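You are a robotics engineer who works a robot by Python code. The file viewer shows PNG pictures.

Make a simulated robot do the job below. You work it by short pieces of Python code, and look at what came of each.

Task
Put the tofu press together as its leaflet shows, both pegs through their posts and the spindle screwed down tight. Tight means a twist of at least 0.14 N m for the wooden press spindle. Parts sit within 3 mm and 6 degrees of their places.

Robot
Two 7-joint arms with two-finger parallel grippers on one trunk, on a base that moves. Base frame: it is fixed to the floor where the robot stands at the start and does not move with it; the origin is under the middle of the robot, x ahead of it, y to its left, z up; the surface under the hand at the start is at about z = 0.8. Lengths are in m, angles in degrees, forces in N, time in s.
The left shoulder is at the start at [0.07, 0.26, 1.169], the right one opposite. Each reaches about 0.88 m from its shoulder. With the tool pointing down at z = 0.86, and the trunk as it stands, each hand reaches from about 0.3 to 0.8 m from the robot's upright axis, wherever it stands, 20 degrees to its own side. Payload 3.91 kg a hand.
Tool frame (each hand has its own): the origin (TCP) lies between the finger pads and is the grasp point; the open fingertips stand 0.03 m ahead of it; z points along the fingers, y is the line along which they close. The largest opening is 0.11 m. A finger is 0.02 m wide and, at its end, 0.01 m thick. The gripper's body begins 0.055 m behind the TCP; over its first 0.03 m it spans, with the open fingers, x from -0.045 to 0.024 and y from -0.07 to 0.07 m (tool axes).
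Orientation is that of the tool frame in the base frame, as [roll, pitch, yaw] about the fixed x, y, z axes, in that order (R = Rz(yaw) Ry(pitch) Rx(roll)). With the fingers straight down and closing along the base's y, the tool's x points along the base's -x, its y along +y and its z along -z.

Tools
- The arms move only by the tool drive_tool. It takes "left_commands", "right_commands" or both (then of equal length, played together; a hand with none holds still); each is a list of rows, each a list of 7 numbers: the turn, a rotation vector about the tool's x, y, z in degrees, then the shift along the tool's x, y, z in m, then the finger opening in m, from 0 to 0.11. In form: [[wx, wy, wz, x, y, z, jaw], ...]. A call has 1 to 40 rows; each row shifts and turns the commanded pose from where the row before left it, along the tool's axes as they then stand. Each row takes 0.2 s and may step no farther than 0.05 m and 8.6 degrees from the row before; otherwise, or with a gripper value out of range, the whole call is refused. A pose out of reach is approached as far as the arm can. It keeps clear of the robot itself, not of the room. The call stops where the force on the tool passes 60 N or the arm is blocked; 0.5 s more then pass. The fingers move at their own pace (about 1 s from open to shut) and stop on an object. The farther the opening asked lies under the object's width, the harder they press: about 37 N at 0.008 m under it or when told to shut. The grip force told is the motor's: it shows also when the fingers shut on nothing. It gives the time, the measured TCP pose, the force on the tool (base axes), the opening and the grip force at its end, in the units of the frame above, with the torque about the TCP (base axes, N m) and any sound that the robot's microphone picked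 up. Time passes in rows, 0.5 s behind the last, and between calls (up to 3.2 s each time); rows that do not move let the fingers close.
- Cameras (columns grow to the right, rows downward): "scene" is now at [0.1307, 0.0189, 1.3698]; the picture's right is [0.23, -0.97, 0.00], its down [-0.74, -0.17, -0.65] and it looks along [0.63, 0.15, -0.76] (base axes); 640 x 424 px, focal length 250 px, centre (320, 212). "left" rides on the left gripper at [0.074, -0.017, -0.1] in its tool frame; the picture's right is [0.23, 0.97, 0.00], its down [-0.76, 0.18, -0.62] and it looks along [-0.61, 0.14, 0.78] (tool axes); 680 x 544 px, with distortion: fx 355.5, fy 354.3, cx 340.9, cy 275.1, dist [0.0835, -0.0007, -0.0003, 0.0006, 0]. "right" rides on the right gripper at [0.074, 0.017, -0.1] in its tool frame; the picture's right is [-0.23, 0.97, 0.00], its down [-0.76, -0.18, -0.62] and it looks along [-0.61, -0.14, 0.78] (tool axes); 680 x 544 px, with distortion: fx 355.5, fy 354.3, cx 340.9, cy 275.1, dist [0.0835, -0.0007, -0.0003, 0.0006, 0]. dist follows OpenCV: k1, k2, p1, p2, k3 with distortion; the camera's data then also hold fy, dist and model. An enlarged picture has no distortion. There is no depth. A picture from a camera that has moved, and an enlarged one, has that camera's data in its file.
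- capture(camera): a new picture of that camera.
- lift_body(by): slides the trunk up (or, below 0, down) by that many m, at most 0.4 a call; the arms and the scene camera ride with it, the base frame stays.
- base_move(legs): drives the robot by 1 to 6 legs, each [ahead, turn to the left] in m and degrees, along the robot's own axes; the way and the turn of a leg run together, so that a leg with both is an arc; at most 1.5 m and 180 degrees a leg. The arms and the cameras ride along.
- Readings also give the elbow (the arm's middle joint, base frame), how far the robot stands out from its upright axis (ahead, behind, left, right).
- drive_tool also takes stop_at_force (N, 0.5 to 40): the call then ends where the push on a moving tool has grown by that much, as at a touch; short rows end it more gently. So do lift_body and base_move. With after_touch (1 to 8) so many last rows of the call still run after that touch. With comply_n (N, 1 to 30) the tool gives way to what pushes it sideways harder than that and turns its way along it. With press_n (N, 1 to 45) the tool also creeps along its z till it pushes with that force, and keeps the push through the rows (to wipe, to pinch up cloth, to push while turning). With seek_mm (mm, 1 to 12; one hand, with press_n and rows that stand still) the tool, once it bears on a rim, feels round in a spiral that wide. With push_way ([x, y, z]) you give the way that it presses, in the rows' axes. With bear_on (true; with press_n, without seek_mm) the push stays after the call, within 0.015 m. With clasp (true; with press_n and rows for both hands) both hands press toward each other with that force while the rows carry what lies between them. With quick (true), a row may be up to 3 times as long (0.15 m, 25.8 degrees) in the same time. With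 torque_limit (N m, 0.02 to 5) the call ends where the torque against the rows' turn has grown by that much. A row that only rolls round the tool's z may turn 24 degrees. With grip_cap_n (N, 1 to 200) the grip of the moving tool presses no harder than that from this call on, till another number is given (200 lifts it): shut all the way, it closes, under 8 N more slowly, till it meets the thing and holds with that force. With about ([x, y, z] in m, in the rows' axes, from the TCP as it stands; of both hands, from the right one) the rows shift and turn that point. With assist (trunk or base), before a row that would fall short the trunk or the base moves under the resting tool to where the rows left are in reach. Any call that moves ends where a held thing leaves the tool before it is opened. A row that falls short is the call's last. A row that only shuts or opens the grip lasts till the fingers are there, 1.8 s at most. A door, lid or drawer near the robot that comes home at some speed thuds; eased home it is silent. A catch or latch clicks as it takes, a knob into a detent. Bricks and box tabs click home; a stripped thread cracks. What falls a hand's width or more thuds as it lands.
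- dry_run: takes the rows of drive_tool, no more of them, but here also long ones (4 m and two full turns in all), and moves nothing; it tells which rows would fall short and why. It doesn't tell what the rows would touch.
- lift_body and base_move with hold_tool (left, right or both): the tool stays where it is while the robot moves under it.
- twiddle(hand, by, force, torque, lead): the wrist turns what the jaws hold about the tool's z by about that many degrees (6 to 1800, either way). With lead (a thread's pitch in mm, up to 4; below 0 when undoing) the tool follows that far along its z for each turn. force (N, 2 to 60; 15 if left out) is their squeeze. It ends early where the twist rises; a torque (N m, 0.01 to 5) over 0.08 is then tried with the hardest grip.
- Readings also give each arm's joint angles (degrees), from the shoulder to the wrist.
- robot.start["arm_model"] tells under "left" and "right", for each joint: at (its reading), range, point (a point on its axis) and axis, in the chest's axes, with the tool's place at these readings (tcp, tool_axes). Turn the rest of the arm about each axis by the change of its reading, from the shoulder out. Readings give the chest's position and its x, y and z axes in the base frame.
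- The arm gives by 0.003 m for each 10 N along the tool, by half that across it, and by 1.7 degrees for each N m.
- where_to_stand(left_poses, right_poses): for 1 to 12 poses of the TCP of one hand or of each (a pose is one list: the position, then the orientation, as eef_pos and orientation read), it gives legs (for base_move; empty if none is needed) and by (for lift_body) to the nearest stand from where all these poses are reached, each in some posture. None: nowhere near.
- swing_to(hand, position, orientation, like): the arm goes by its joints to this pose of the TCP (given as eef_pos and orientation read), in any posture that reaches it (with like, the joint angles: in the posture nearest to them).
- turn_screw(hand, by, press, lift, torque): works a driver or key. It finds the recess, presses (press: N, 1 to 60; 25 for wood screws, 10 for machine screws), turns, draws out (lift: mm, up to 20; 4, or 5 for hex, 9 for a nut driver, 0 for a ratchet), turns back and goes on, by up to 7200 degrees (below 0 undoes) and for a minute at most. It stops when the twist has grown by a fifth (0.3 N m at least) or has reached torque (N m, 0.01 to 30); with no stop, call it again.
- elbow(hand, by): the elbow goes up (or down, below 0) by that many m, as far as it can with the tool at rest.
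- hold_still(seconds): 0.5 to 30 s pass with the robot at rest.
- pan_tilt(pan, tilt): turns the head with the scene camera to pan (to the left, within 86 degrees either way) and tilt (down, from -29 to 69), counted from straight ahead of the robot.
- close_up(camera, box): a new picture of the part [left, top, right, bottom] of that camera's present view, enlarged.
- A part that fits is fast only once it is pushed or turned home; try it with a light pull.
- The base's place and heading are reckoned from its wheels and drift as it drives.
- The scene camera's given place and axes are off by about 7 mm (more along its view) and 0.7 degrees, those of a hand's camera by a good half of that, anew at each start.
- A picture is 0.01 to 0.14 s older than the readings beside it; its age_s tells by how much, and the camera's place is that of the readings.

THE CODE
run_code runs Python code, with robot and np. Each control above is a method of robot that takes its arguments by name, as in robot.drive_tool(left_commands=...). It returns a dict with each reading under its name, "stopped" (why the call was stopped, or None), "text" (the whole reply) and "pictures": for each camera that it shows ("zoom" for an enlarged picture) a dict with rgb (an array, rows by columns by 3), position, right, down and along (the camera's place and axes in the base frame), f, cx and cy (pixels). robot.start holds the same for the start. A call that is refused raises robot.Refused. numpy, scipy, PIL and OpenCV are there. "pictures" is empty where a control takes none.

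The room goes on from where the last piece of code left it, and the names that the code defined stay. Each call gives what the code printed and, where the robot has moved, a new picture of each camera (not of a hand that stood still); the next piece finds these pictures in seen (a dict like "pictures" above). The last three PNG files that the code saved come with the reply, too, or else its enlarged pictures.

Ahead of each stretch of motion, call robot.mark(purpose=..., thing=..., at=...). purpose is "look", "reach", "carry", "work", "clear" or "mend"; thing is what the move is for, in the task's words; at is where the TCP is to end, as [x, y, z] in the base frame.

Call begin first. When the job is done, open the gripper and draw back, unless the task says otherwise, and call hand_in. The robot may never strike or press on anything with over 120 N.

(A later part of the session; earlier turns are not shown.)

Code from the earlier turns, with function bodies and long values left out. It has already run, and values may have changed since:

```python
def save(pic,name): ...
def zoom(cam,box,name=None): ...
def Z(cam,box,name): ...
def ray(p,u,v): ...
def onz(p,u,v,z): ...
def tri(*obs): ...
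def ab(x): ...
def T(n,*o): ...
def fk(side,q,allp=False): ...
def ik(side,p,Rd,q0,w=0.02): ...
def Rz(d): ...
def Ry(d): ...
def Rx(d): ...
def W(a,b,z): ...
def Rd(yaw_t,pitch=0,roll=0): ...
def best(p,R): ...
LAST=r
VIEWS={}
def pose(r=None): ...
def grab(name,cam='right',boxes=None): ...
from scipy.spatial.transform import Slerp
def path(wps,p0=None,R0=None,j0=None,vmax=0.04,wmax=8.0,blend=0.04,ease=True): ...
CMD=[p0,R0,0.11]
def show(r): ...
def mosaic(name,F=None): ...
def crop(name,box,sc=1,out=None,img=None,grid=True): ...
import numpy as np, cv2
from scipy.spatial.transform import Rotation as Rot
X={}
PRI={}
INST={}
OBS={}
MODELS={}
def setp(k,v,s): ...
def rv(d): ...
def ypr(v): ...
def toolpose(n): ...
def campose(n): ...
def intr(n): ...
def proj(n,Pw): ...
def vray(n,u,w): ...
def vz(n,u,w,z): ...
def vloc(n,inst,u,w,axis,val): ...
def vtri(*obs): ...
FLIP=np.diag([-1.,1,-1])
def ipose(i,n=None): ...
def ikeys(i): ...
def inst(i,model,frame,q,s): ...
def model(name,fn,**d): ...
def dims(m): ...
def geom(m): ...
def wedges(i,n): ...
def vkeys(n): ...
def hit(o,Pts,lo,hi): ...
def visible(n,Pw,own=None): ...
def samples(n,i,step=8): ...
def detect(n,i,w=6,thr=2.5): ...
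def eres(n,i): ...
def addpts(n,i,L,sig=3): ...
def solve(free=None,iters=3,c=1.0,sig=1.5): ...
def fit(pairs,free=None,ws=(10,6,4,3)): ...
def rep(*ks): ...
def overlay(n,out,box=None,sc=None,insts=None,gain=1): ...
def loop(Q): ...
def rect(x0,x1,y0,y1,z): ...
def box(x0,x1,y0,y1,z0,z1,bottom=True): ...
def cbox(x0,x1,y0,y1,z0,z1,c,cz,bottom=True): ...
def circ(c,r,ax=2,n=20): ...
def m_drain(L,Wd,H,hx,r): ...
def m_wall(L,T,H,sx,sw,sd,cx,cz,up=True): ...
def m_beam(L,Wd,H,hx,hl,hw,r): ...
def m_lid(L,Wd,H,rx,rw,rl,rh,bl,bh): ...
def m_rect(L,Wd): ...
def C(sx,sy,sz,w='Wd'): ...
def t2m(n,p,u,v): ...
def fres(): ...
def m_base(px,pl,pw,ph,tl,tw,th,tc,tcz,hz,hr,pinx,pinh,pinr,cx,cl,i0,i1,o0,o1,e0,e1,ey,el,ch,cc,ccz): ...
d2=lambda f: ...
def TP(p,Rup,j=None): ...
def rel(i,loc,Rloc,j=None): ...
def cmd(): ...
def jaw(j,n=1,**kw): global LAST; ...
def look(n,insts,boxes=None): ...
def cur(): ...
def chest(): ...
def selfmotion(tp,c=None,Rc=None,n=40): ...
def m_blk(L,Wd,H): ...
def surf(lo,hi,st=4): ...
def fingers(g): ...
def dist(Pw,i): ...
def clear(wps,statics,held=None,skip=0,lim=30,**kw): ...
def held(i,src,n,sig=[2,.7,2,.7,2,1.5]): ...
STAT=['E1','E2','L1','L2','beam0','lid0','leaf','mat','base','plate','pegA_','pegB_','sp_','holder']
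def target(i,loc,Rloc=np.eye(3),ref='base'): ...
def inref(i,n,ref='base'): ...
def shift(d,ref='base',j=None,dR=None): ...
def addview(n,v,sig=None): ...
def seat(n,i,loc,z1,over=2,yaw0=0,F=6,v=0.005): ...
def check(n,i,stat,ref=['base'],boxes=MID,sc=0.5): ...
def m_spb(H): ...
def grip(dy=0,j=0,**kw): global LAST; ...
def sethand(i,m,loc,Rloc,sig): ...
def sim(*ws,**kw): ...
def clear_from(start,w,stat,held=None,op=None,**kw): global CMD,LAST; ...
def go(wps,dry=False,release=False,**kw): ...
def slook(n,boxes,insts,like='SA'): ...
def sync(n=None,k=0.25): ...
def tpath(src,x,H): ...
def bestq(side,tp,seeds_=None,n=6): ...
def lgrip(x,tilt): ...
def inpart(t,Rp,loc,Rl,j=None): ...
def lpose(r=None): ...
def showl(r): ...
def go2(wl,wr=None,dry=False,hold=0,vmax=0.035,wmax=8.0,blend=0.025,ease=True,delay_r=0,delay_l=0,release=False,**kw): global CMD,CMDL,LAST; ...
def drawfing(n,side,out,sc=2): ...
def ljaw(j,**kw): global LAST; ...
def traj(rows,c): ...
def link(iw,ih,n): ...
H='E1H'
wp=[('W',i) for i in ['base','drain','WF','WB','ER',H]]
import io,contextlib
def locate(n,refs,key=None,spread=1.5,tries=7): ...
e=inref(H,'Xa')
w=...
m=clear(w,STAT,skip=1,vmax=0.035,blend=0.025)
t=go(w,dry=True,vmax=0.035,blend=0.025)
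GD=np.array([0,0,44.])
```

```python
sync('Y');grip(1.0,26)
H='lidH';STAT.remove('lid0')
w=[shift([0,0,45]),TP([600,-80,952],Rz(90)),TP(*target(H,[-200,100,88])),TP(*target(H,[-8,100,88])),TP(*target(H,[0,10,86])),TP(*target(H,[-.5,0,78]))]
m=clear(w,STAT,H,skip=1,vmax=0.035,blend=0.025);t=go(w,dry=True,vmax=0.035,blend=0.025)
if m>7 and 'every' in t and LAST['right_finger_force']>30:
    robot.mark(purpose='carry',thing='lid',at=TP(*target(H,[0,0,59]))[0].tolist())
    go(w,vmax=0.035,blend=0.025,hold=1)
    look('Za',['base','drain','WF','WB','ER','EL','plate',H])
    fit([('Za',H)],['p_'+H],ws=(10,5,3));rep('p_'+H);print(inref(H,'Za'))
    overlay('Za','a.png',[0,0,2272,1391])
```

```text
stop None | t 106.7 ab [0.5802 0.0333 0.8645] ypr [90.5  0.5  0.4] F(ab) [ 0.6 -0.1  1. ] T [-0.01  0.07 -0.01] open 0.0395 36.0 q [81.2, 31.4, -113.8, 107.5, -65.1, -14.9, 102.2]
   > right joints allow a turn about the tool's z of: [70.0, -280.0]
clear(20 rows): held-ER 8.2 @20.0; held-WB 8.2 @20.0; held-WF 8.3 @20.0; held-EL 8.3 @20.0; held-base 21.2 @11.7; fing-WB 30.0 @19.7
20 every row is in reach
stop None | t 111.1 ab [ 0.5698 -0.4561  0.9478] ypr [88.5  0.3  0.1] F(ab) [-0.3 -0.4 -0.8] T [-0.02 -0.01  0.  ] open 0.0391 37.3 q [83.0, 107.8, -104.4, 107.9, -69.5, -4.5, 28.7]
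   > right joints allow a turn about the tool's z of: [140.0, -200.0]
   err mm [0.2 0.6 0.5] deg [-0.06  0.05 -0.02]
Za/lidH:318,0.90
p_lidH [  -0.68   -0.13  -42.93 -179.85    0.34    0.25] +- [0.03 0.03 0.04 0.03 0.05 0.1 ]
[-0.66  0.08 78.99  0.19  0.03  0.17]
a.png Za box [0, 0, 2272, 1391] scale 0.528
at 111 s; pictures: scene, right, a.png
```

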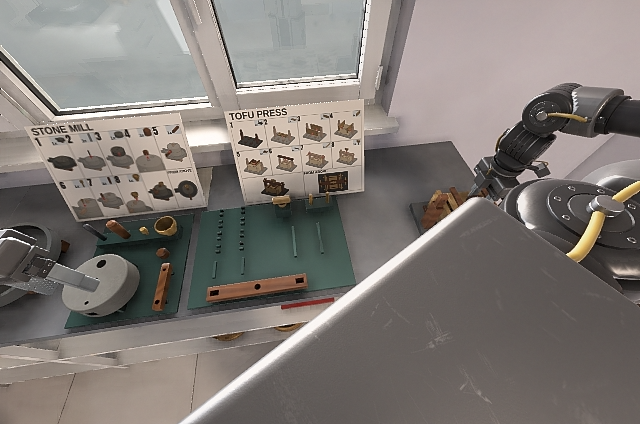

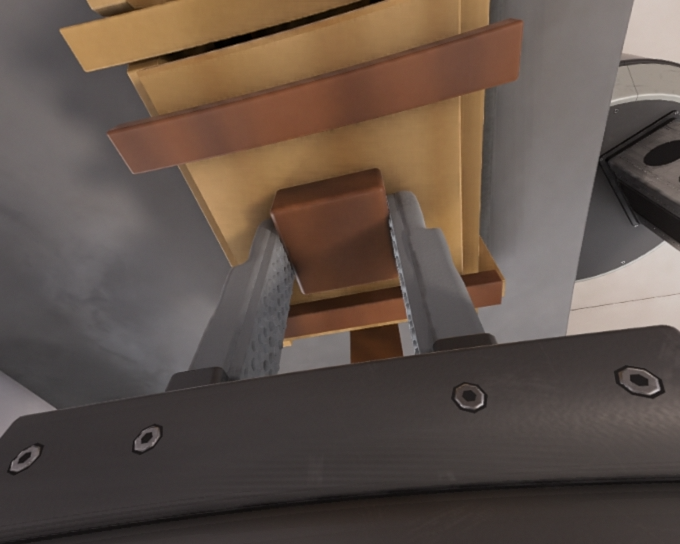

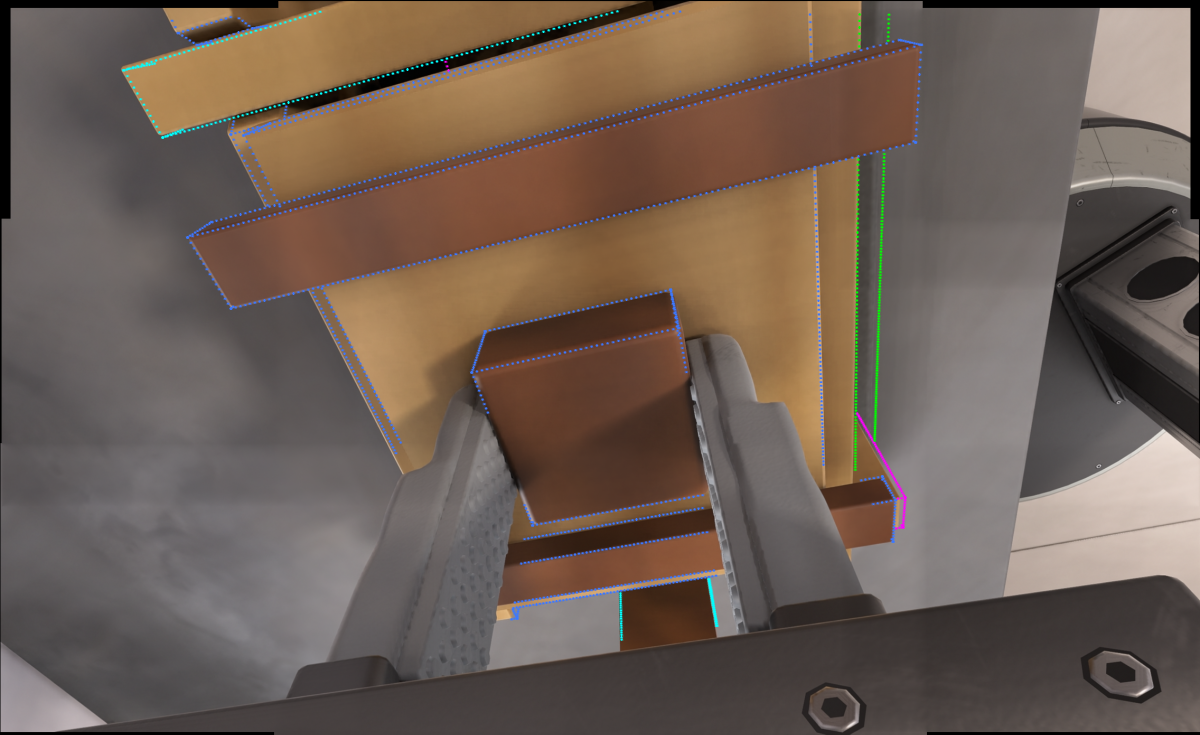

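```python
locate('Za',['ER','WF','WB','EL','base'],spread=0.8);print(inref(H,'Za'))
seat('Za',H,[-.5,0,59],15,yaw0=0,F=6,over=3)
look('Zb',['base','drain','WF','WB','ER','EL',H]);locate('Zb',['ER','WF','WB','EL','base'],spread=1);print(inref(H,'Zb'));overlay('Zb','a.png',sc=0.5)
```

```text
Za/ER:44,0.21 Za/WF:16,1.24 Za/WB:57,0.43 Za/EL:3,2.46 Za/base:16,0.13
[65, 66, 64, 76, 55, 62, 65] v_Za [-0.4   0.32 -0.36 -0.    0.    0.07] +- [0.1  0.07 0.12 0.07 0.07 0.03]
[-0.97 -0.33 78.63  0.27  0.03  0.17]
stop None | t 112.7 ab [ 0.5708 -0.457   0.9273] ypr [88.2  0.4  0.3] F(ab) [-0.2 -0.5  3.4] T [-0.09  0.17  0.04] open 0.0391 36.9 q [82.0, 106.1, -108.5, 105.7, -64.7, -4.9, 28.4]
   > right joints allow a turn about the tool's z of: [140.0, -200.0]
   err mm [ 1.3 -0.6  2.3] deg [-0.14  0.24 -0.08]
Zb/ER:49,0.55 Zb/WF:28,1.05 Zb/WB:75,0.80 Zb/EL:22,0.46 Zb/base:6,0.38
[85, 48, 88, 90, 75, 36, 85] v_Zb [-0.73  0.19 -0.52  0.09  0.02  0.05] +- [0.08 0.06 0.06 0.05 0.07 0.03]
[ 0.22 -0.01 57.73 -0.17  0.01 -0.1 ]
a.png Zb box [68, 0, 1799, 1265] scale 0.500
at 113 s; pictures: scene, right, a.png
```

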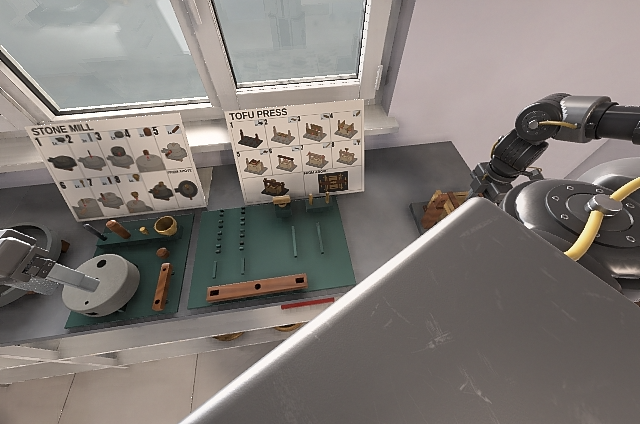

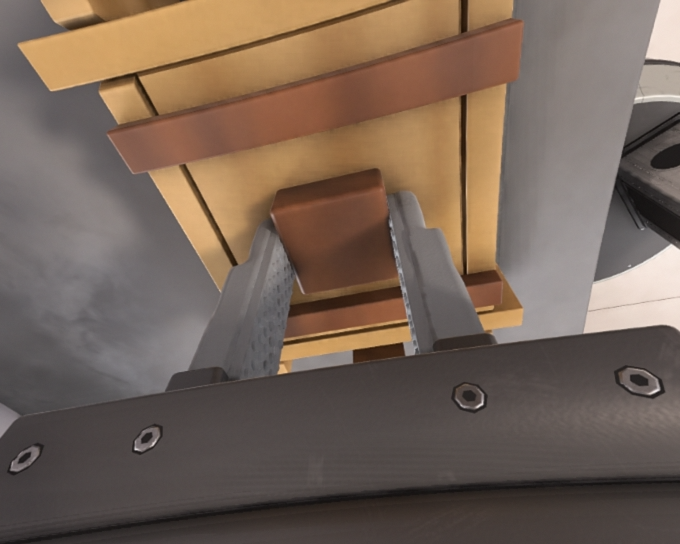

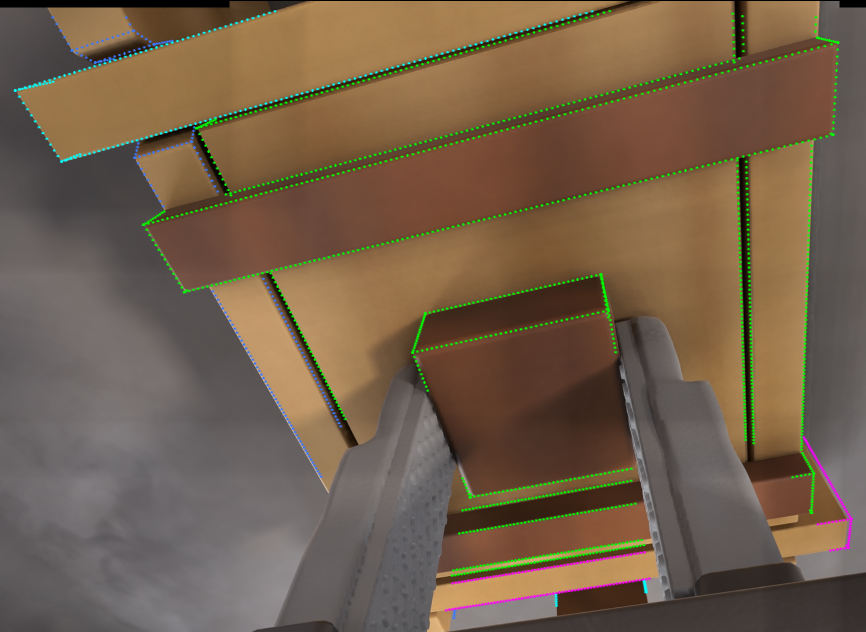

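```python
inst('lid','lid','base',[0,0,58.3,-.15,0,0],[.7,.7,.7,.4,.1,.1]);STAT.append('lid')
sync('Zb');CMD[2]=0.054
GB=np.array([0,0,32.])
w=[shift([0,0,42]),rel('base',[-25,85,145],Rz(180)),TP([655,-280,960],Rz(89),56),TP([560,0,940],Rz(90),56),rel('beam0',GB+[0,0,55],Rz(180),56),rel('beam0',GB,Rz(180),56)]
m=clear(w,STAT,skip=1,vmax=0.038,blend=0.025);t=go(w,dry=True,vmax=0.038,blend=0.025)
sethand('beamH','beam',GB,Rz(180),1);H='beamH'
def bpath(): return [rel('beam0',GB+[0,0,45],Rz(180)),TP([620,-80,960],Rz(90)),TP(*target(H,[-170,85,108])),TP(*target(H,[-15,80,118])),TP(*target(H,[0,52,160])),TP(*target(H,[0,5,160])),TP(*target(H,[0,0,154]))]
sim(w,bpath(),[TP(*target(H,[0,0,103]))])
if m>3 and 'every' in t:
    robot.mark(purpose='clear',thing='lid',at=w[0][0].tolist())
    jaw(54)
    robot.mark(purpose='reach',thing='beam',at=w[-1][0].tolist())
    go(w,vmax=0.038,blend=0.025,hold=1)
    look('Ba',['beam0','mat'])
    locate('Ba',['beam0'])
    held('beamH','beam0','Ba',[.5,.5,.5,.5,.3,.5])
    overlay('Ba','a.png',[0,0,2272,1391])
```

```text
clear(24 rows): fing-mat 4.7 @24.0; fing-beam0 10.3 @24.0; fing-lid 11.7 @1.3; fing-base 29.0 @7.0
24 every row is in reach
40 every row is in reach
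stop None | t 113.9 ab [ 0.571  -0.4572  0.9271] ypr [88.2  0.4  0.3] F(ab) [ 0.1  0.3 -0.2] T [-0.01 -0.01  0.  ] open 0.0541 0.0 q [82.0, 106.1, -108.5, 105.8, -64.7, -4.9, 28.5]
   > right joints allow a turn about the tool's z of: [140.0, -200.0]
stop None | t 119.3 ab [0.4444 0.1795 0.8397] ypr [91.  -0.2  0.7] F(ab) [-0.4  1.   0.5] T [0.   0.01 0.  ] open 0.0541 0.1 q [78.2, 1.5, -116.6, 99.7, -64.8, -15.5, 124.7]
   > right joints allow a turn about the tool's z of: [50.0, -310.0]
   err mm [-0.3 -0.5 -1.4] deg [0.26 0.14 0.26]
Ba/beam0:70,0.54
[46, 39, 47, 46, 46, 46, 46] v_Ba [-0.03  1.32 -1.45  0.02 -0.02 -0.03] +- [0.05 0.14 0.2  0.08 0.08 0.05]
in hand before grip [ -1.1   -0.54 -29.54 179.82  -0.23   0.11]
a.png Ba box [0, 0, 2272, 1391] scale 0.528
at 119 s; pictures: scene, right, a.png
```

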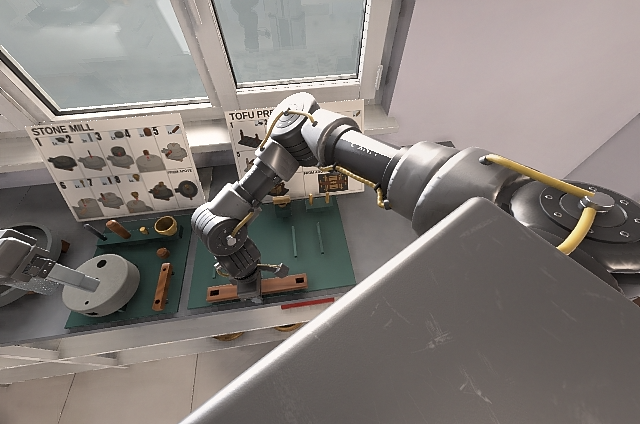

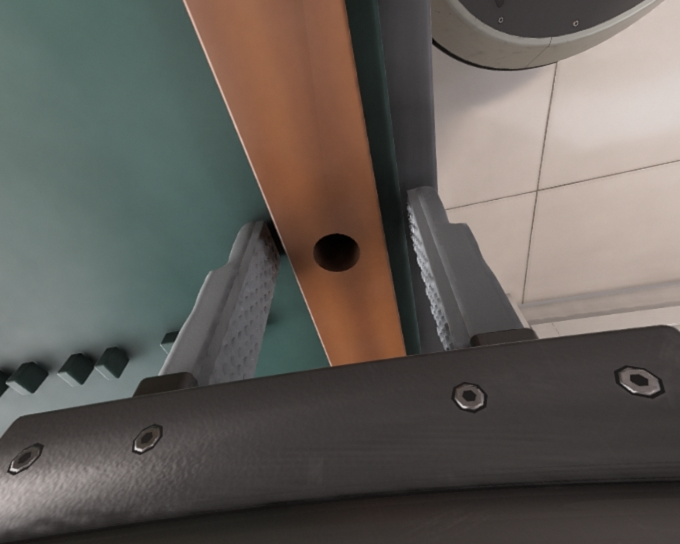

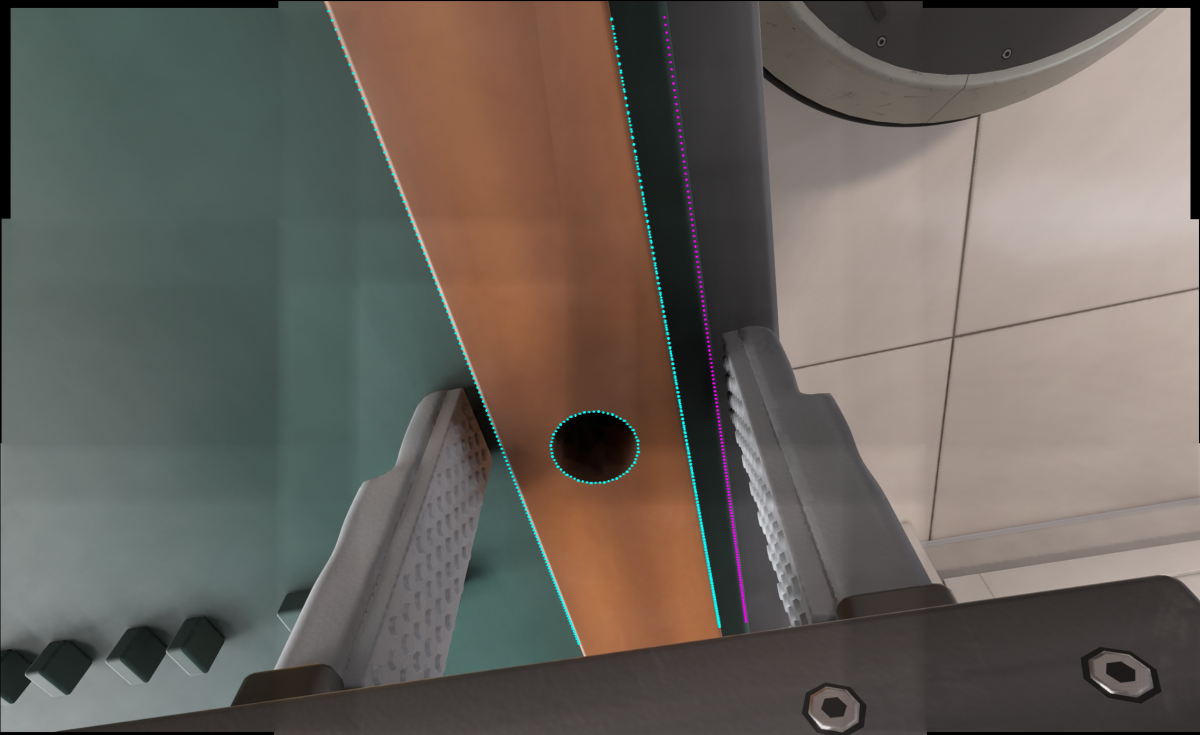

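```python
def m_rack(cx,cl,y0,y1,H,pitch):
    E=[];B=[]
    for k in range(4):
        for s in(1,-1):
            for u in(1,-1):
                e,b=box(s*cx-cl/2,s*cx+cl/2,k*pitch+u*y0,k*pitch+u*y1,0,H);E+=e;B+=b
    return E,B
model('rack',m_rack,cx=(35,1),cl=(12,1),y0=(7,1),y1=(15,1),H=(12,1),pitch=(45,.3))
inst('rack','rack','world',[*X['p_E1'][:4],0,0],[1,1,.5,.3,.02,.02])
rp=[]
for n in ['SN','SV','M','O','U','V','B']:
    VIEWS[n]['inst'].append('rack');rp.append((n,'rack'))
locate('U',['beam0'],tries=1)
fit(rp,['p_rack','d_rack'],ws=(8,5,3));fit(rp,ws=(3,));rep('p_rack','d_rack')
MODELS['beamS']=dict(MODELS['beam']);setp('d_beamS',X['d_beam'],[.01,.3,.01,.01,.01,.01,.03]);X['d_beamS'][1]=PRI['d_beamS'][0][1]=35.9
inst('beamS','beamS','beam0',np.zeros(6),1e-3);OBS.pop(('Ba','beam0'));VIEWS['Ba']['inst']=['beamS','rack','mat'];X['v_Ba'][:]=0
fit([('Ba','beamS'),('Ba','rack')],['v_Ba','d_beamS'],ws=(8,5,3));rep('v_Ba','d_beamS')
held('beamH','beamS','Ba',[.3,.5,.3,.5,.15,.5])
overlay('Ba','a.png',[0,600,1500,1391])
```

```text
U/beam0:136,0.36
[91] v_U [ 0.46  0.07 -0.23  0.02 -0.02 -0.02] +- [0.3  0.31 0.31 0.07 0.07 0.03]
SN/rack:82,0.72 SV/rack:105,0.83 M/rack:270,0.77 O/rack:331,1.01 U/rack:101,0.38 V/rack:17,0.71 B/rack:127,0.77
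SN/rack:82,0.69 SV/rack:104,0.76 M/rack:263,0.75 O/rack:333,0.78 U/rack:101,0.27 V/rack:17,0.67 B/rack:126,0.53
p_rack [582.17 266.93 808.75 -89.44  -0.    -0.  ] +- [0.25 0.24 0.33 0.07 0.02 0.02]
d_rack cx=34.95 cl=11.68 y0=6.89 y1=14.43 H=12.36 pitch=44.98
Ba/beamS:71,0.40 Ba/rack:104,0.46
v_Ba [-0.21  0.55 -0.49 -0.03  0.04 -0.06] +- [0.04 0.12 0.17 0.07 0.05 0.03]
d_beamS L=267.72 Wd=35.86 H=19.82 hx=114.05 hl=22.93 hw=14.82 r=8.47
in hand before grip [ -0.44  -0.68 -30.11 179.84  -0.17   0.24]
a.png Ba box [0, 600, 1500, 1391] scale 0.800
at 119 s; pictures: a.png
```

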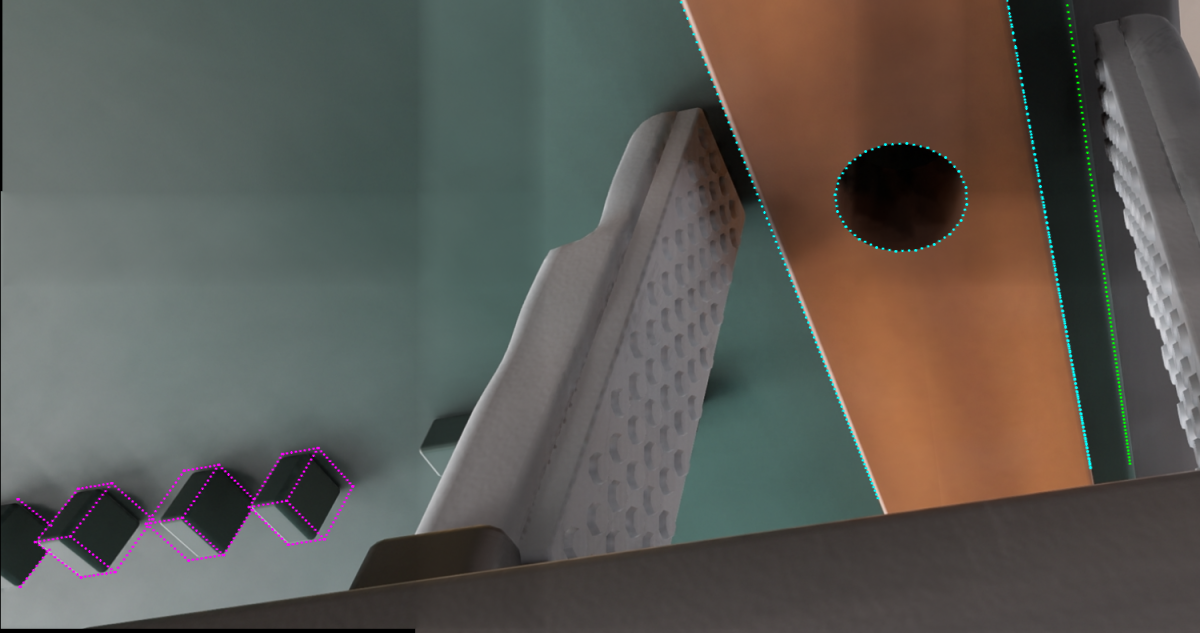

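```python
sync('Ba');grip(-0.6,24)
STAT.remove('beam0')
w=bpath();w[-3]=TP(*target(H,[0,52,164]));w[-2]=TP(*target(H,[0,5,164]));w[-1]=TP(*target(H,[0,0,155]))
m=clear(w,STAT,H,skip=1,vmax=0.035,blend=0.025);t=go(w,dry=True,vmax=0.035,blend=0.025)
if m>7 and 'every' in t and LAST['right_finger_force']>30:
    robot.mark(purpose='carry',thing='beam',at=TP(*target(H,[0,0,103]))[0].tolist())
    go(w,vmax=0.035,blend=0.025,hold=1)
    BOX=['base','drain','WF','WB','ER','EL','lid']
    look('Bb',BOX+[H])
    fit([('Bb',H)],['p_'+H],ws=(10,5,3));rep('p_'+H);locate('Bb',['base','WF','WB','ER','EL']);print(inref(H,'Bb'))
    overlay('Bb','a.png',[0,0,2272,1391])
```

```text
stop None | t 120.3 ab [0.4449 0.181  0.8389] ypr [91.  -0.2  0.7] F(ab) [-1.1  0.9  0. ] T [ 0.02 -0.02 -0.01] open 0.0359 37.0 q [78.2, 1.6, -116.6, 99.6, -64.7, -15.5, 124.5]
   > right joints allow a turn about the tool's z of: [50.0, -310.0]
clear(26 rows): held-base 9.7 @26.0; held-mat 26.8 @1.3; held-lid 28.9 @17.0; fing-mat 29.2 @1.3
26 every row is in reach
stop None | t 126.0 ab [ 0.5705 -0.4589  1.0117] ypr [88.5 -0.3  0.1] F(ab) [ 0.9 -0.6 -1. ] T [-0.01  0.05  0.03] open 0.0359 37.2 q [67.9, 110.9, -82.6, 111.2, -74.8, 2.7, 30.9]
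   > right joints allow a turn about the tool's z of: [140.0, -200.0]
   err mm [ 0.7 -1.6  0.3] deg [ 0.12 -0.14  0.03]
Bb/beamH:54,0.46
p_beamH [ -0.23   0.17 -29.93 179.85  -0.16  -0.05] +- [0.13 0.1  0.17 0.08 0.14 0.28]
Bb/WF:39,0.89 Bb/WB:33,0.93 Bb/ER:33,0.50 Bb/EL:10,0.23
[54, 56, 54, 56, 56, 57, 53] v_Bb [-0.33  0.72 -0.33  0.01  0.    0.13] +- [0.17 0.18 0.12 0.07 0.07 0.04]
[  0.67   0.1  155.39   0.03   0.11  -0.23]
a.png Bb box [0, 0, 2272, 1391] scale 0.528
at 126 s; pictures: scene, right, a.png
```

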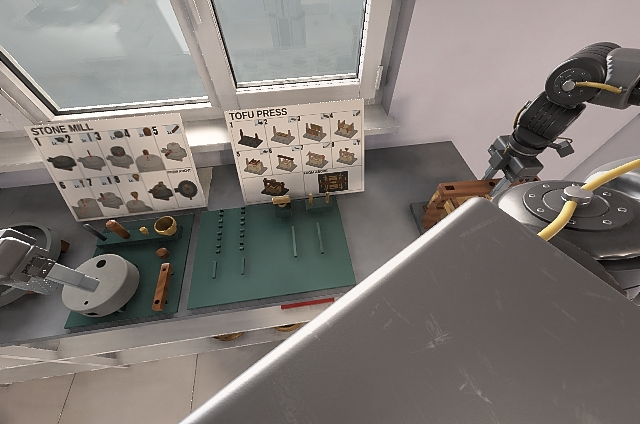

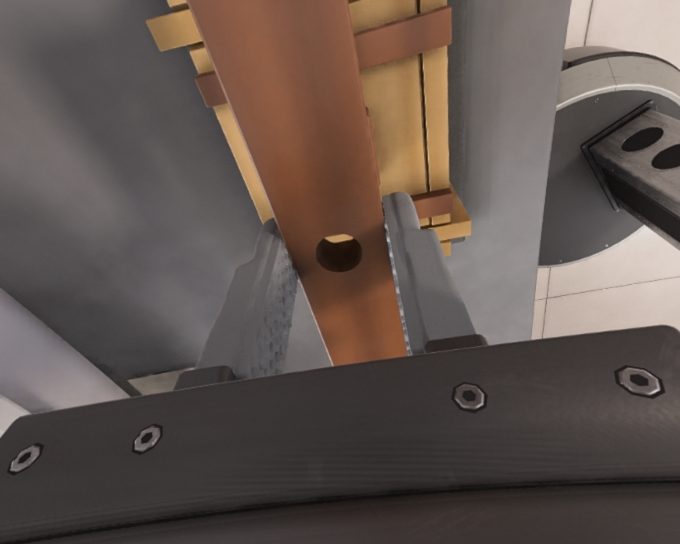

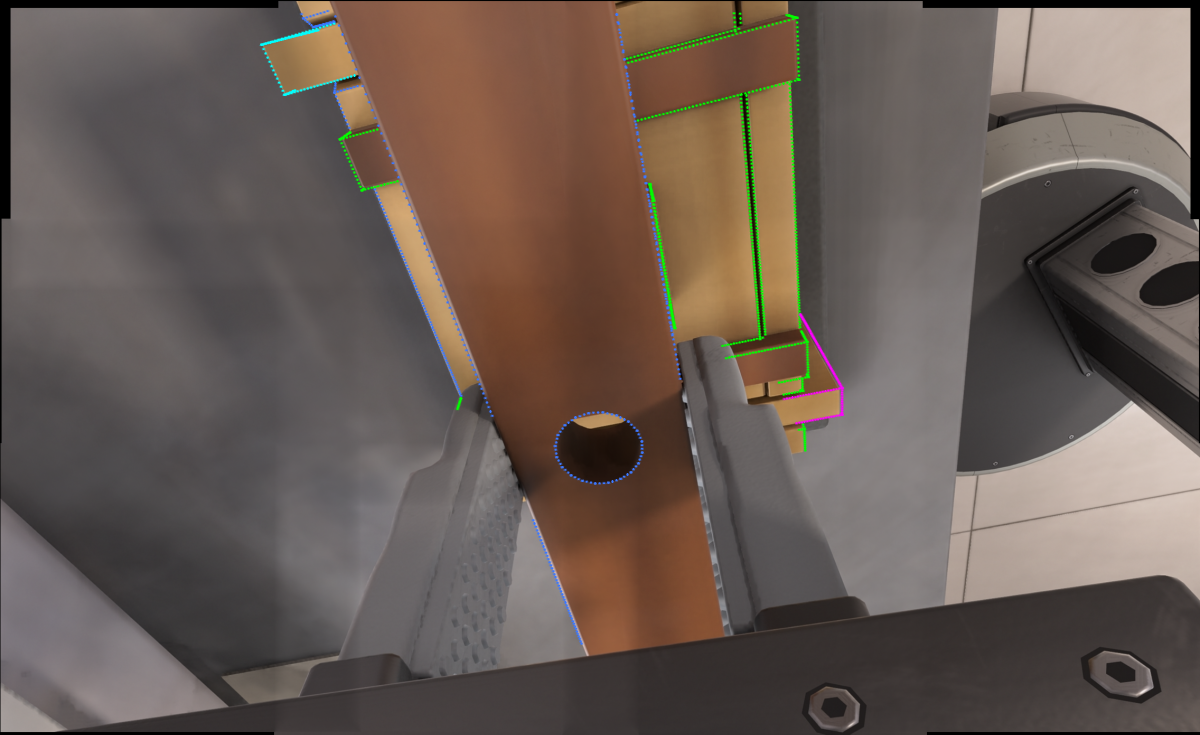

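```python
seat('Bb',H,[0,0,103],46,yaw0=0,F=7,over=3)
look('Bc',BOX+[H]);locate('Bc',['base','WF','WB','ER','EL']);print(inref(H,'Bc'));overlay('Bc','a.png',sc=0.4)
Z('scene',[400,165,507,236],'b');
```

```text
stop stopped in row 14 (right hand): the force on the tool changed by as much as was asked; the commanded pose now lies on the row's line, as far along as the tool got | t 129.3 ab [ 0.5703 -0.458   0.9597] ypr [88.5 -0.2  0.1] F(ab) [0.  0.  0.1] T [-0.01  0.02 -0.02] open 0.0359 37.0 q [61.7, 107.7, -90.0, 108.7, -61.7, -0.2, 30.7]
   > right joints allow a turn about the tool's z of: [140.0, -200.0]
   > stopped in row 14 (right hand): the force on the tool changed by as much as was asked; the commanded pose now lies on the row's line, as far along as the tool got
   err mm [ 0.4 -0.4  3.5] deg [-0.01 -0.12  0.01]
Bc/WF:29,0.67 Bc/WB:68,0.73 Bc/ER:27,0.33 Bc/EL:15,3.22
[70, 56, 62, 59, 53, 70, 75] v_Bc [-0.02  0.57 -0.93 -0.03 -0.01  0.2 ] +- [0.12 0.12 0.14 0.07 0.08 0.06]
[ -0.07   0.25 102.6    0.05  -0.03  -0.25]
a.png Bc box [265, 0, 1719, 1248] scale 0.400
at 129 s; pictures: scene, right, a.png, b.png
```

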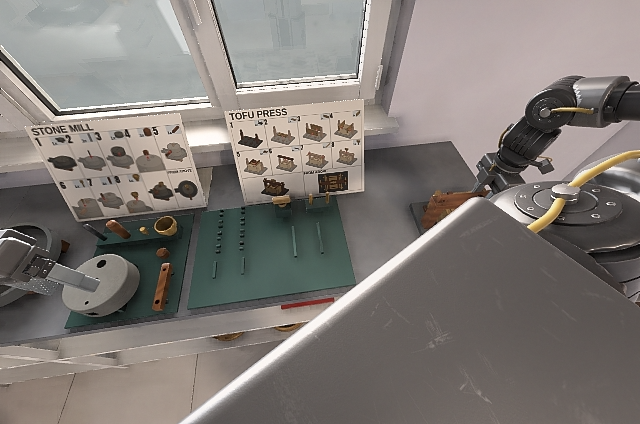

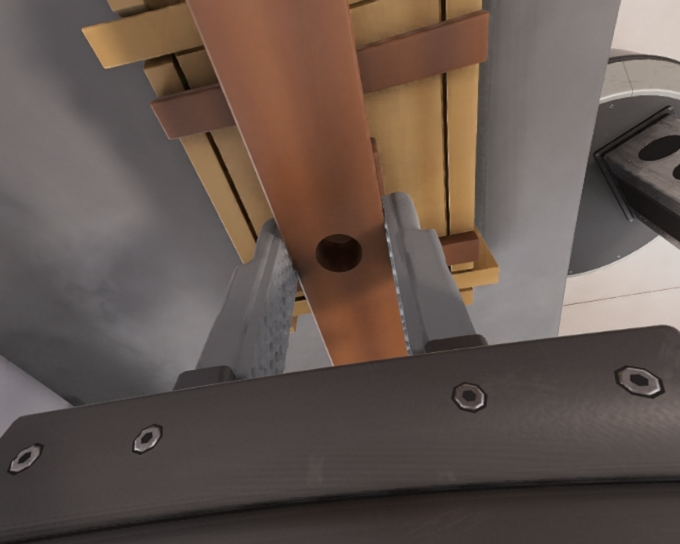

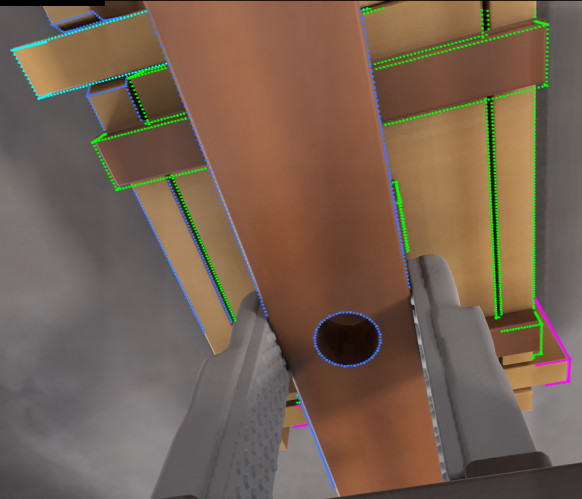

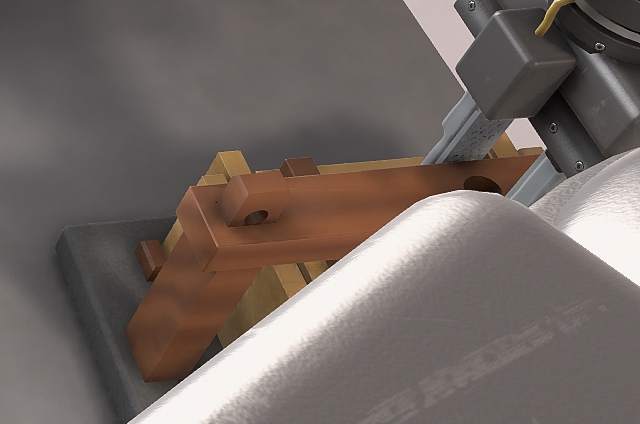

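```python
inst('beam','beam','base',[0,0,103,0,0,0],[.3,.3,.1,.1,.02,.1]);STAT.append('beam');BOX.append('beam')
def m_peg(L,r,rt,lt):   # origin at the top end, z up; x is turned toward the camera
    E=[]
    for s in(1,-1): E+=[[(0,s*r,-lt),(0,s*r,-L/2)],[(0,s*r,-L/2),(0,s*r,-L+lt)],[(0,s*r,-L+lt),(0,s*rt,-L)]]
    E+=circ((0,0,0),rt,n=12);c=circ((0,0,-L),rt,n=12);E+=c[:2]+c[-2:]
    return E,[[(-3.5,-3.5,-L+3),(3.5,3.5,-3)],[(-2,-2,-L),(2,2,0)]]
def wedges(i,n):
    t,R=ipose(i,n);m=INST[i]['model']
    if m.startswith('peg') or m.startswith('cyl'):
        o=R.T@(campose(n)[0]-t);R=R@rv([0,0,np.degrees(np.arctan2(o[1],o[0]))])
    return geom(m)[0]@R.T+t
model('peg',m_peg,L=(72,2),r=(5,.3),rt=(3.5,.5),lt=(5,1))
MODELS['blkpeg']=MODELS['pegbox'];X['d_blkpeg']=X['d_pegbox'];PRI['d_blkpeg']=PRI['d_pegbox']
inst('pegA','peg','world',[699.5,6.2,880.5,0,0,0],[2,2,2,.01,2,2]);inst('pegB','peg','world',[700.3,-48.3,880.5,0,0,0],[2,2,2,.01,2,2])
setp('d_holder',[90,36,30],4);setp('p_holder',[700,-21,809,-89.3,0,0],[3,3,.5,1,.02,.02])
locate('T',['lid0','beam0'],tries=1)
pp=[]
for n in ['A','J','T','SN','SV']:
    VIEWS[n]['inst']+=['pegA','pegB','holder'];pp+=[(n,'pegA'),(n,'pegB'),(n,'holder')]
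FP=['p_pegA','p_pegB','d_peg','p_holder','d_holder']
fit(pp,FP,ws=(14,8,5,3));rep(*FP)
overlay('T','a.png',insts=['pegA','pegB','holder'],sc=1.3);overlay('J','b.png',insts=['pegA','holder'],sc=1)
def fr(z,x):
    z=np.array(z,float)/np.linalg.norm(z);x=np.array(x,float);x=x-z*(x@z);x/=np.linalg.norm(x);return np.array([x,np.cross(z,x),z]).T@FLIP
def pegpick(i,t,uy,gz=17,gd=8):
    u=np.array([np.cos(np.radians(uy)),np.sin(np.radians(uy)),0]);z=u*np.sin(np.radians(t))+[0,0,-np.cos(np.radians(t))]
    return X['p_'+i][:3]-[0,0,gd]-gz*z,fr(z,[0,0,-1])
def pegput(x,t,sgn,back,gz=17,gd=8):
    tb,Rb=ipose('base');d=Rb@[0,sgn,0];z=d*np.cos(np.radians(t))+[0,0,-np.sin(np.radians(t))]
    return tb+Rb@[x,0,128.7]-d*(36-gd+back)-gz*z,fr(z,d)
for t_ in (55,70):
    for uy in (0,45,90): print('pick',t_,uy,bestq('right',TP(*pegpick('pegB',t_,uy)),n=3))
    for sgn in (1,-1):
        for x in (-114,114): print('put',t_,sgn,x,bestq('right',TP(*pegput(x,t_,sgn,50)),n=3))
```

```text
T/lid0:310,0.48 T/beam0:82,0.61
[205] v_T [ 0.55 -0.35  0.29  0.02  0.02  0.18] +- [0.21 0.23 0.25 0.07 0.06 0.02]
A/pegA:19,0.43 A/pegB:23,0.19 A/holder:79,0.43 J/pegA:70,0.12 J/holder:57,0.37 T/pegA:25,1.61 T/pegB:25,0.74 T/holder:96,1.04 SN/pegA:20,0.33 SN/pegB:12,0.91 SN/holder:75,0.30 SV/pegA:20,0.25 SV/pegB:12,0.83 SV/holder:75,0.19
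p_pegA [699.75   5.11 881.09  -0.     0.35  -0.01] +- [0.23 0.08 0.38 0.01 0.47 0.17]
p_pegB [700.05 -48.66 881.99  -0.     0.38   0.48] +- [0.26 0.23 0.64 0.01 0.55 0.44]
d_peg L=72.00 r=5.04 rt=3.48 lt=4.99
p_holder [700.04 -21.84 809.18 -89.37  -0.    -0.  ] +- [0.08 0.08 0.26 0.1  0.02 0.02]
d_holder L=89.88 Wd=39.69 H=23.96
a.png T box [1272, 187, 1535, 658] scale 1.300
b.png J box [276, 0, 932, 545] scale 1.000
pick 55 0 [  64.   49. -114.  116.  -12.  -88.  136.] e0.000 0.0 m26 el[ 0.6  -0.3   1.17]  |  [  64.   49. -114.  116.  -12.  -88.  136.] e0.000 0.0 m26 el[ 0.6  -0.3   1.17]
pick 55 45 [ 18.  66. -61. 113.   6. -29.  64.] e0.000 0.0 m30 el[ 0.49 -0.43  1.13]  |  [ 23.  67. -69. 113.   9. -29.  65.] e0.000 0.0 m30 el[ 0.5  -0.43  1.14]
pick 55 90 [ 35.  66. -63.  90. -28.  22.  43.] e0.000 0.0 m54 el[ 0.53 -0.41  1.16]  |  [ 35.  66. -63.  90. -28.  22.  43.] e0.000 0.0 m54 el[ 0.53 -0.41  1.16]
put 55 1 -114 [  82.  127. -138.  144.   -0.  -45.  -93.] e0.015 1.2 m0 el[ 0.23 -0.55  1.3 ]  |  [  82.  127. -138.  144.   -0.  -45.  -93.] e0.015 1.2 m0 el[ 0.23 -0.55  1.3 ]
put 55 1 114 [  12.  111. -127.  109.   57.   -8.  -74.] e0.000 0.0 m19 el[ 0.41 -0.51  1.4 ]  |  [  -0.  108. -122.  109.   64.  -10.  -72.] e0.000 0.0 m20 el[ 0.43 -0.5   1.39]
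put 55 -1 -114 [ 103.   60. -147.   69.  -82.   42.  116.] e0.000 0.0 m0 el[ 0.6  -0.36  1.32]  |  [  96.   28.  124.   74.   69.   48. -158.] e0.000 0.0 m13 el[ 0.65 -0.2   1.32]
put 55 -1 114 [-66. 121. -33.  60. -16.  67. 130.] e0.027 4.2 m0 el[ 0.58 -0.38  1.35]  |  [  49.   69. -147.    2.   60.  110. -162.] e0.007 0.5 m0 el[ 0.52 -0.43  1.18]
pick 70 0 [ -7.   9. -19. 110.  51. -31.  -4.] e0.000 0.0 m31 el[ 0.28 -0.22  0.92]  |  [ -7.   9. -19. 110.  51. -31.  -4.] e0.000 0.0 m31 el[ 0.28 -0.22  0.92]
pick 70 45 [ 15.  63. -69. 107.  32. -16.  53.] e0.000 0.0 m36 el[ 0.48 -0.43  1.11]  |  [ 15.  63. -69. 107.  32. -16.  53.] e0.000 0.0 m36 el[ 0.48 -0.43  1.11]
pick 70 90 [ 27.  63. -59.  82. -16.  38.  42.] e0.000 0.0 m62 el[ 0.51 -0.41  1.13]  |  [ 27.  63. -59.  82. -16.  38.  42.] e0.000 0.0 m62 el[ 0.51 -0.41  1.13]
put 70 1 -114 [ 10. 113. -83. 144.  -0. -40. -59.] e0.007 0.6 m0 el[ 0.42 -0.5   1.42]  |  [ 10. 113. -83. 144.  -0. -40. -59.] e0.007 0.6 m0 el[ 0.42 -0.5   1.42]
put 70 1 114 [ -15.  115. -103.  109.   44.   -2.  -62.] e0.000 0.0 m32 el[ 0.46 -0.47  1.42]  |  [ -15.  115. -103.  109.   44.   -2.  -62.] e0.000 0.0 m32 el[ 0.46 -0.47  1.42]
put 70 -1 -114 [ 110.   75. -134.   88.  -81.   19.  128.] e0.000 0.0 m2 el[ 0.54 -0.43  1.32]  |  [  96.   21.  113.   90.   68.   25. -170.] e0.000 0.0 m1 el[ 0.65 -0.15  1.32]
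put 70 -1 114 [  91.   73. -143.   32.  -83.   40.   75.] e0.000 0.0 m0 el[ 0.55 -0.42  1.27]  |  [  93.   60.  121.   43.   73.   45. -164.] e0.000 0.0 m7 el[ 0.58 -0.39  1.29]
at 129 s; pictures: a.png, b.png
```

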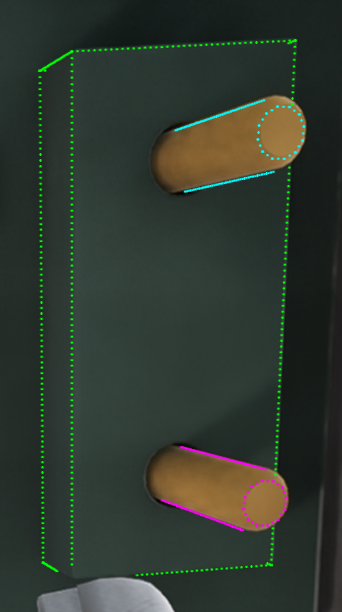

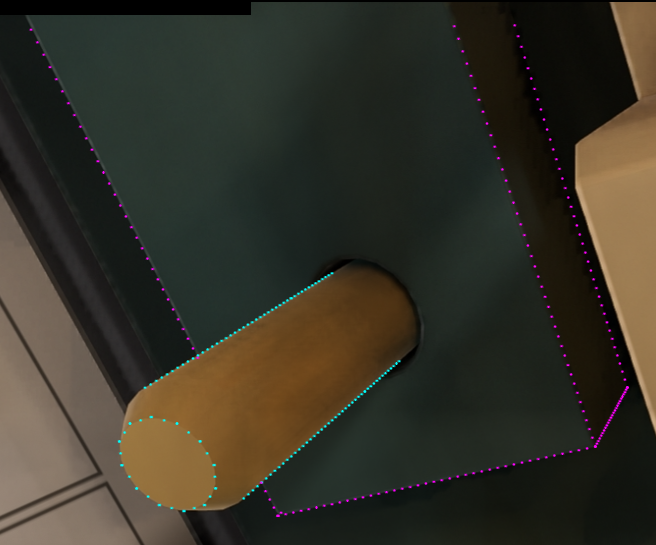

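```python
_chest=chest
def chest(): c,R=_chest();return c+[0,0,0.11],R
K=dict(gz=20.5,gd=7)
sd=[np.array([20,90,-80,100,0,0,0.])]
for i in ('pegB','pegA'): print('pick',bestq('right',TP(*pegpick(i,60,70,**K)),sd,n=2))
for x in (-114,114):
    for back in (0,55): print('put',x,back,bestq('right',TP(*pegput(x,60,1,back,**K)),sd,n=2))
print('spindle',bestq('right',TP([698,98,893],Rz(90)),sd,n=2))
for y in (90,180,270): print('spindle put',bestq('right',TP([570,-458,1035],Rz(y)),sd,n=2))
chest=_chest
```

```text
pick [ 15.  55. -57.  81.  -4.  15.  45.] e0.000 0.0 m63 el[ 0.48 -0.4   1.18]  |  [ 11.  53. -48.  81. -10.  15.  41.] e0.000 0.0 m63 el[ 0.47 -0.4   1.17]
pick [ 19.  50. -58.  81.  -5.   9.  45.] e0.000 0.0 m62 el[ 0.49 -0.37  1.17]  |  [ 17.  49. -53.  81.  -9.   9.  42.] e0.000 0.0 m62 el[ 0.48 -0.37  1.16]
put -114 0 [ -7.  92. -77. 128.  30. -47. -81.] e0.000 0.0 m15 el[ 0.45 -0.5   1.39]  |  [ -7.  92. -77. 128.  30. -47. -81.] e0.000 0.0 m15 el[ 0.45 -0.5   1.39]
put -114 55 [ -16.   87.  -83.  133.   57.  -47. -102.] e0.000 0.0 m10 el[ 0.44 -0.51  1.36]  |  [ -16.   87.  -83.  133.   57.  -47. -102.] e0.000 0.0 m10 el[ 0.44 -0.51  1.36]
put 114 0 [-17.  97. -93.  94.  47. -12. -62.] e0.000 0.0 m37 el[ 0.45 -0.5   1.42]  |  [-17.  97. -93.  94.  47. -12. -62.] e0.000 0.0 m37 el[ 0.45 -0.5   1.42]
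put 114 55 [ -22.   94. -100.   97.   59.  -15.  -66.] e0.000 0.0 m25 el[ 0.44 -0.51  1.41]  |  [ -22.   94. -100.   97.   59.  -15.  -66.] e0.000 0.0 m25 el[ 0.44 -0.51  1.41]
spindle [  70.   18. -106.   59.  -62.   -5.   70.] e0.000 0.0 m22 el[ 0.61 -0.09  1.27]  |  [  70.   18. -106.   59.  -62.   -5.   70.] e0.000 0.0 m22 el[ 0.61 -0.09  1.27]
spindle put [ 12. 107. -67. 108. -34.   2.  35.] e0.000 0.0 m35 el[ 0.44 -0.5   1.49]  |  [ 12. 107. -67. 108. -34.   2.  35.] e0.000 0.0 m35 el[ 0.44 -0.5   1.49]
spindle put [ 12. 107. -67. 108. -34.   2. -55.] e0.000 0.0 m35 el[ 0.44 -0.5   1.49]  |  [ 12. 107. -67. 108. -34.   2. -55.] e0.000 0.0 m35 el[ 0.44 -0.5   1.49]
spindle put [ 130.  120. -127.   86.  -84.  -13.  172.] e0.058 10.3 m0 el[ 0.33 -0.53  1.28]  |  [ -18.  114.  -54.  109.  -15.    4. -139.] e0.000 0.0 m33 el[ 0.49 -0.46  1.52]
at 129 s; pictures: none, as the robot has not moved
```

```python
sync('Bc')
robot.mark(purpose='clear',thing='beam',at=shift([0,0,110])[0].tolist())
jaw(52)
LAST=robot.lift_body(by=0.11);show(LAST);print(LAST['chest position'])
sync(k=0.4)
STAT=[s for s in STAT if s not in('pegA_','pegB_')]+['pegA','pegB']
def topeg(i):
    p,R=pegpick(i,60,70,**K);return [TP(p+R@[0,0,90]+[0,0,25],R,34),TP(p+R@[0,0,35],R,34),TP(p,R,34)]
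def topost(i,x):
    p,R=pegpick(i,60,70,**K);p2,R2=pegput(x,60,1,53,**K);sl=Slerp([0,1],Rot.from_matrix([R,R2]))
    return [TP(p+[0,0,45],R),TP([620,-130,985],sl(.45).as_matrix()),TP([475,-290,990],sl(.93).as_matrix())]+([TP(p2+[-12,30,12],R2)] if x>0 else [])+[TP(p2,R2)]
p,R=pegpick('pegB',60,70,**K);sl=Slerp([0,1],Rot.from_matrix([cur()[1],R]))
w=[TP([630,-250,1045],sl(.5).as_matrix(),40)]+topeg('pegB')
clear(w,STAT,vmax=0.035,blend=0.03);go(w,dry=True,vmax=0.035,blend=0.03)
sim(w,topost('pegB',114),[TP(*pegput(114,60,1,0,**K))]);sim(w,topost('pegB',-114),[TP(*pegput(-114,60,1,0,**K))])
clear_from(TP(*pegput(114,60,1,53,**K),10),[TP(*pegput(114,60,1,0,**K))],STAT)
```

```text
stop None | t 129.8 ab [ 0.5706 -0.4581  0.9595] ypr [88.5 -0.2  0.2] F(ab) [0.2 0.4 0.3] T [-0.02 -0.02  0.03] open 0.0517 0.1 q [61.7, 107.6, -90.0, 108.7, -61.7, -0.2, 30.7]
   > right joints allow a turn about the tool's z of: [140.0, -200.0]
stop None | t 131.8 ab [ 0.5703 -0.4584  1.0692] ypr [88.5 -0.2  0.1] F(ab) [-0.2  0.3 -0.5] T [ 0.01 -0.04  0.02] open 0.0517 0.0 q [62.2, 107.7, -90.6, 108.7, -61.8, -0.4, 30.6]
[0.0676, 0.0565, 1.4062]
clear(15 rows): fing-pegB 12.4 @15.0; cam-beam 24.8 @10.3; cam-base 25.1 @9.7; body-base 28.8 @13.0; fing-holder 29.4 @15.0
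15 every row is in reach
31 every row is in reach
26 every row is in reach
clear(2 rows): fing-beam 3.3 @2.0; fing-base 9.5 @2.0
at 132 s; pictures: scene, right, left
```

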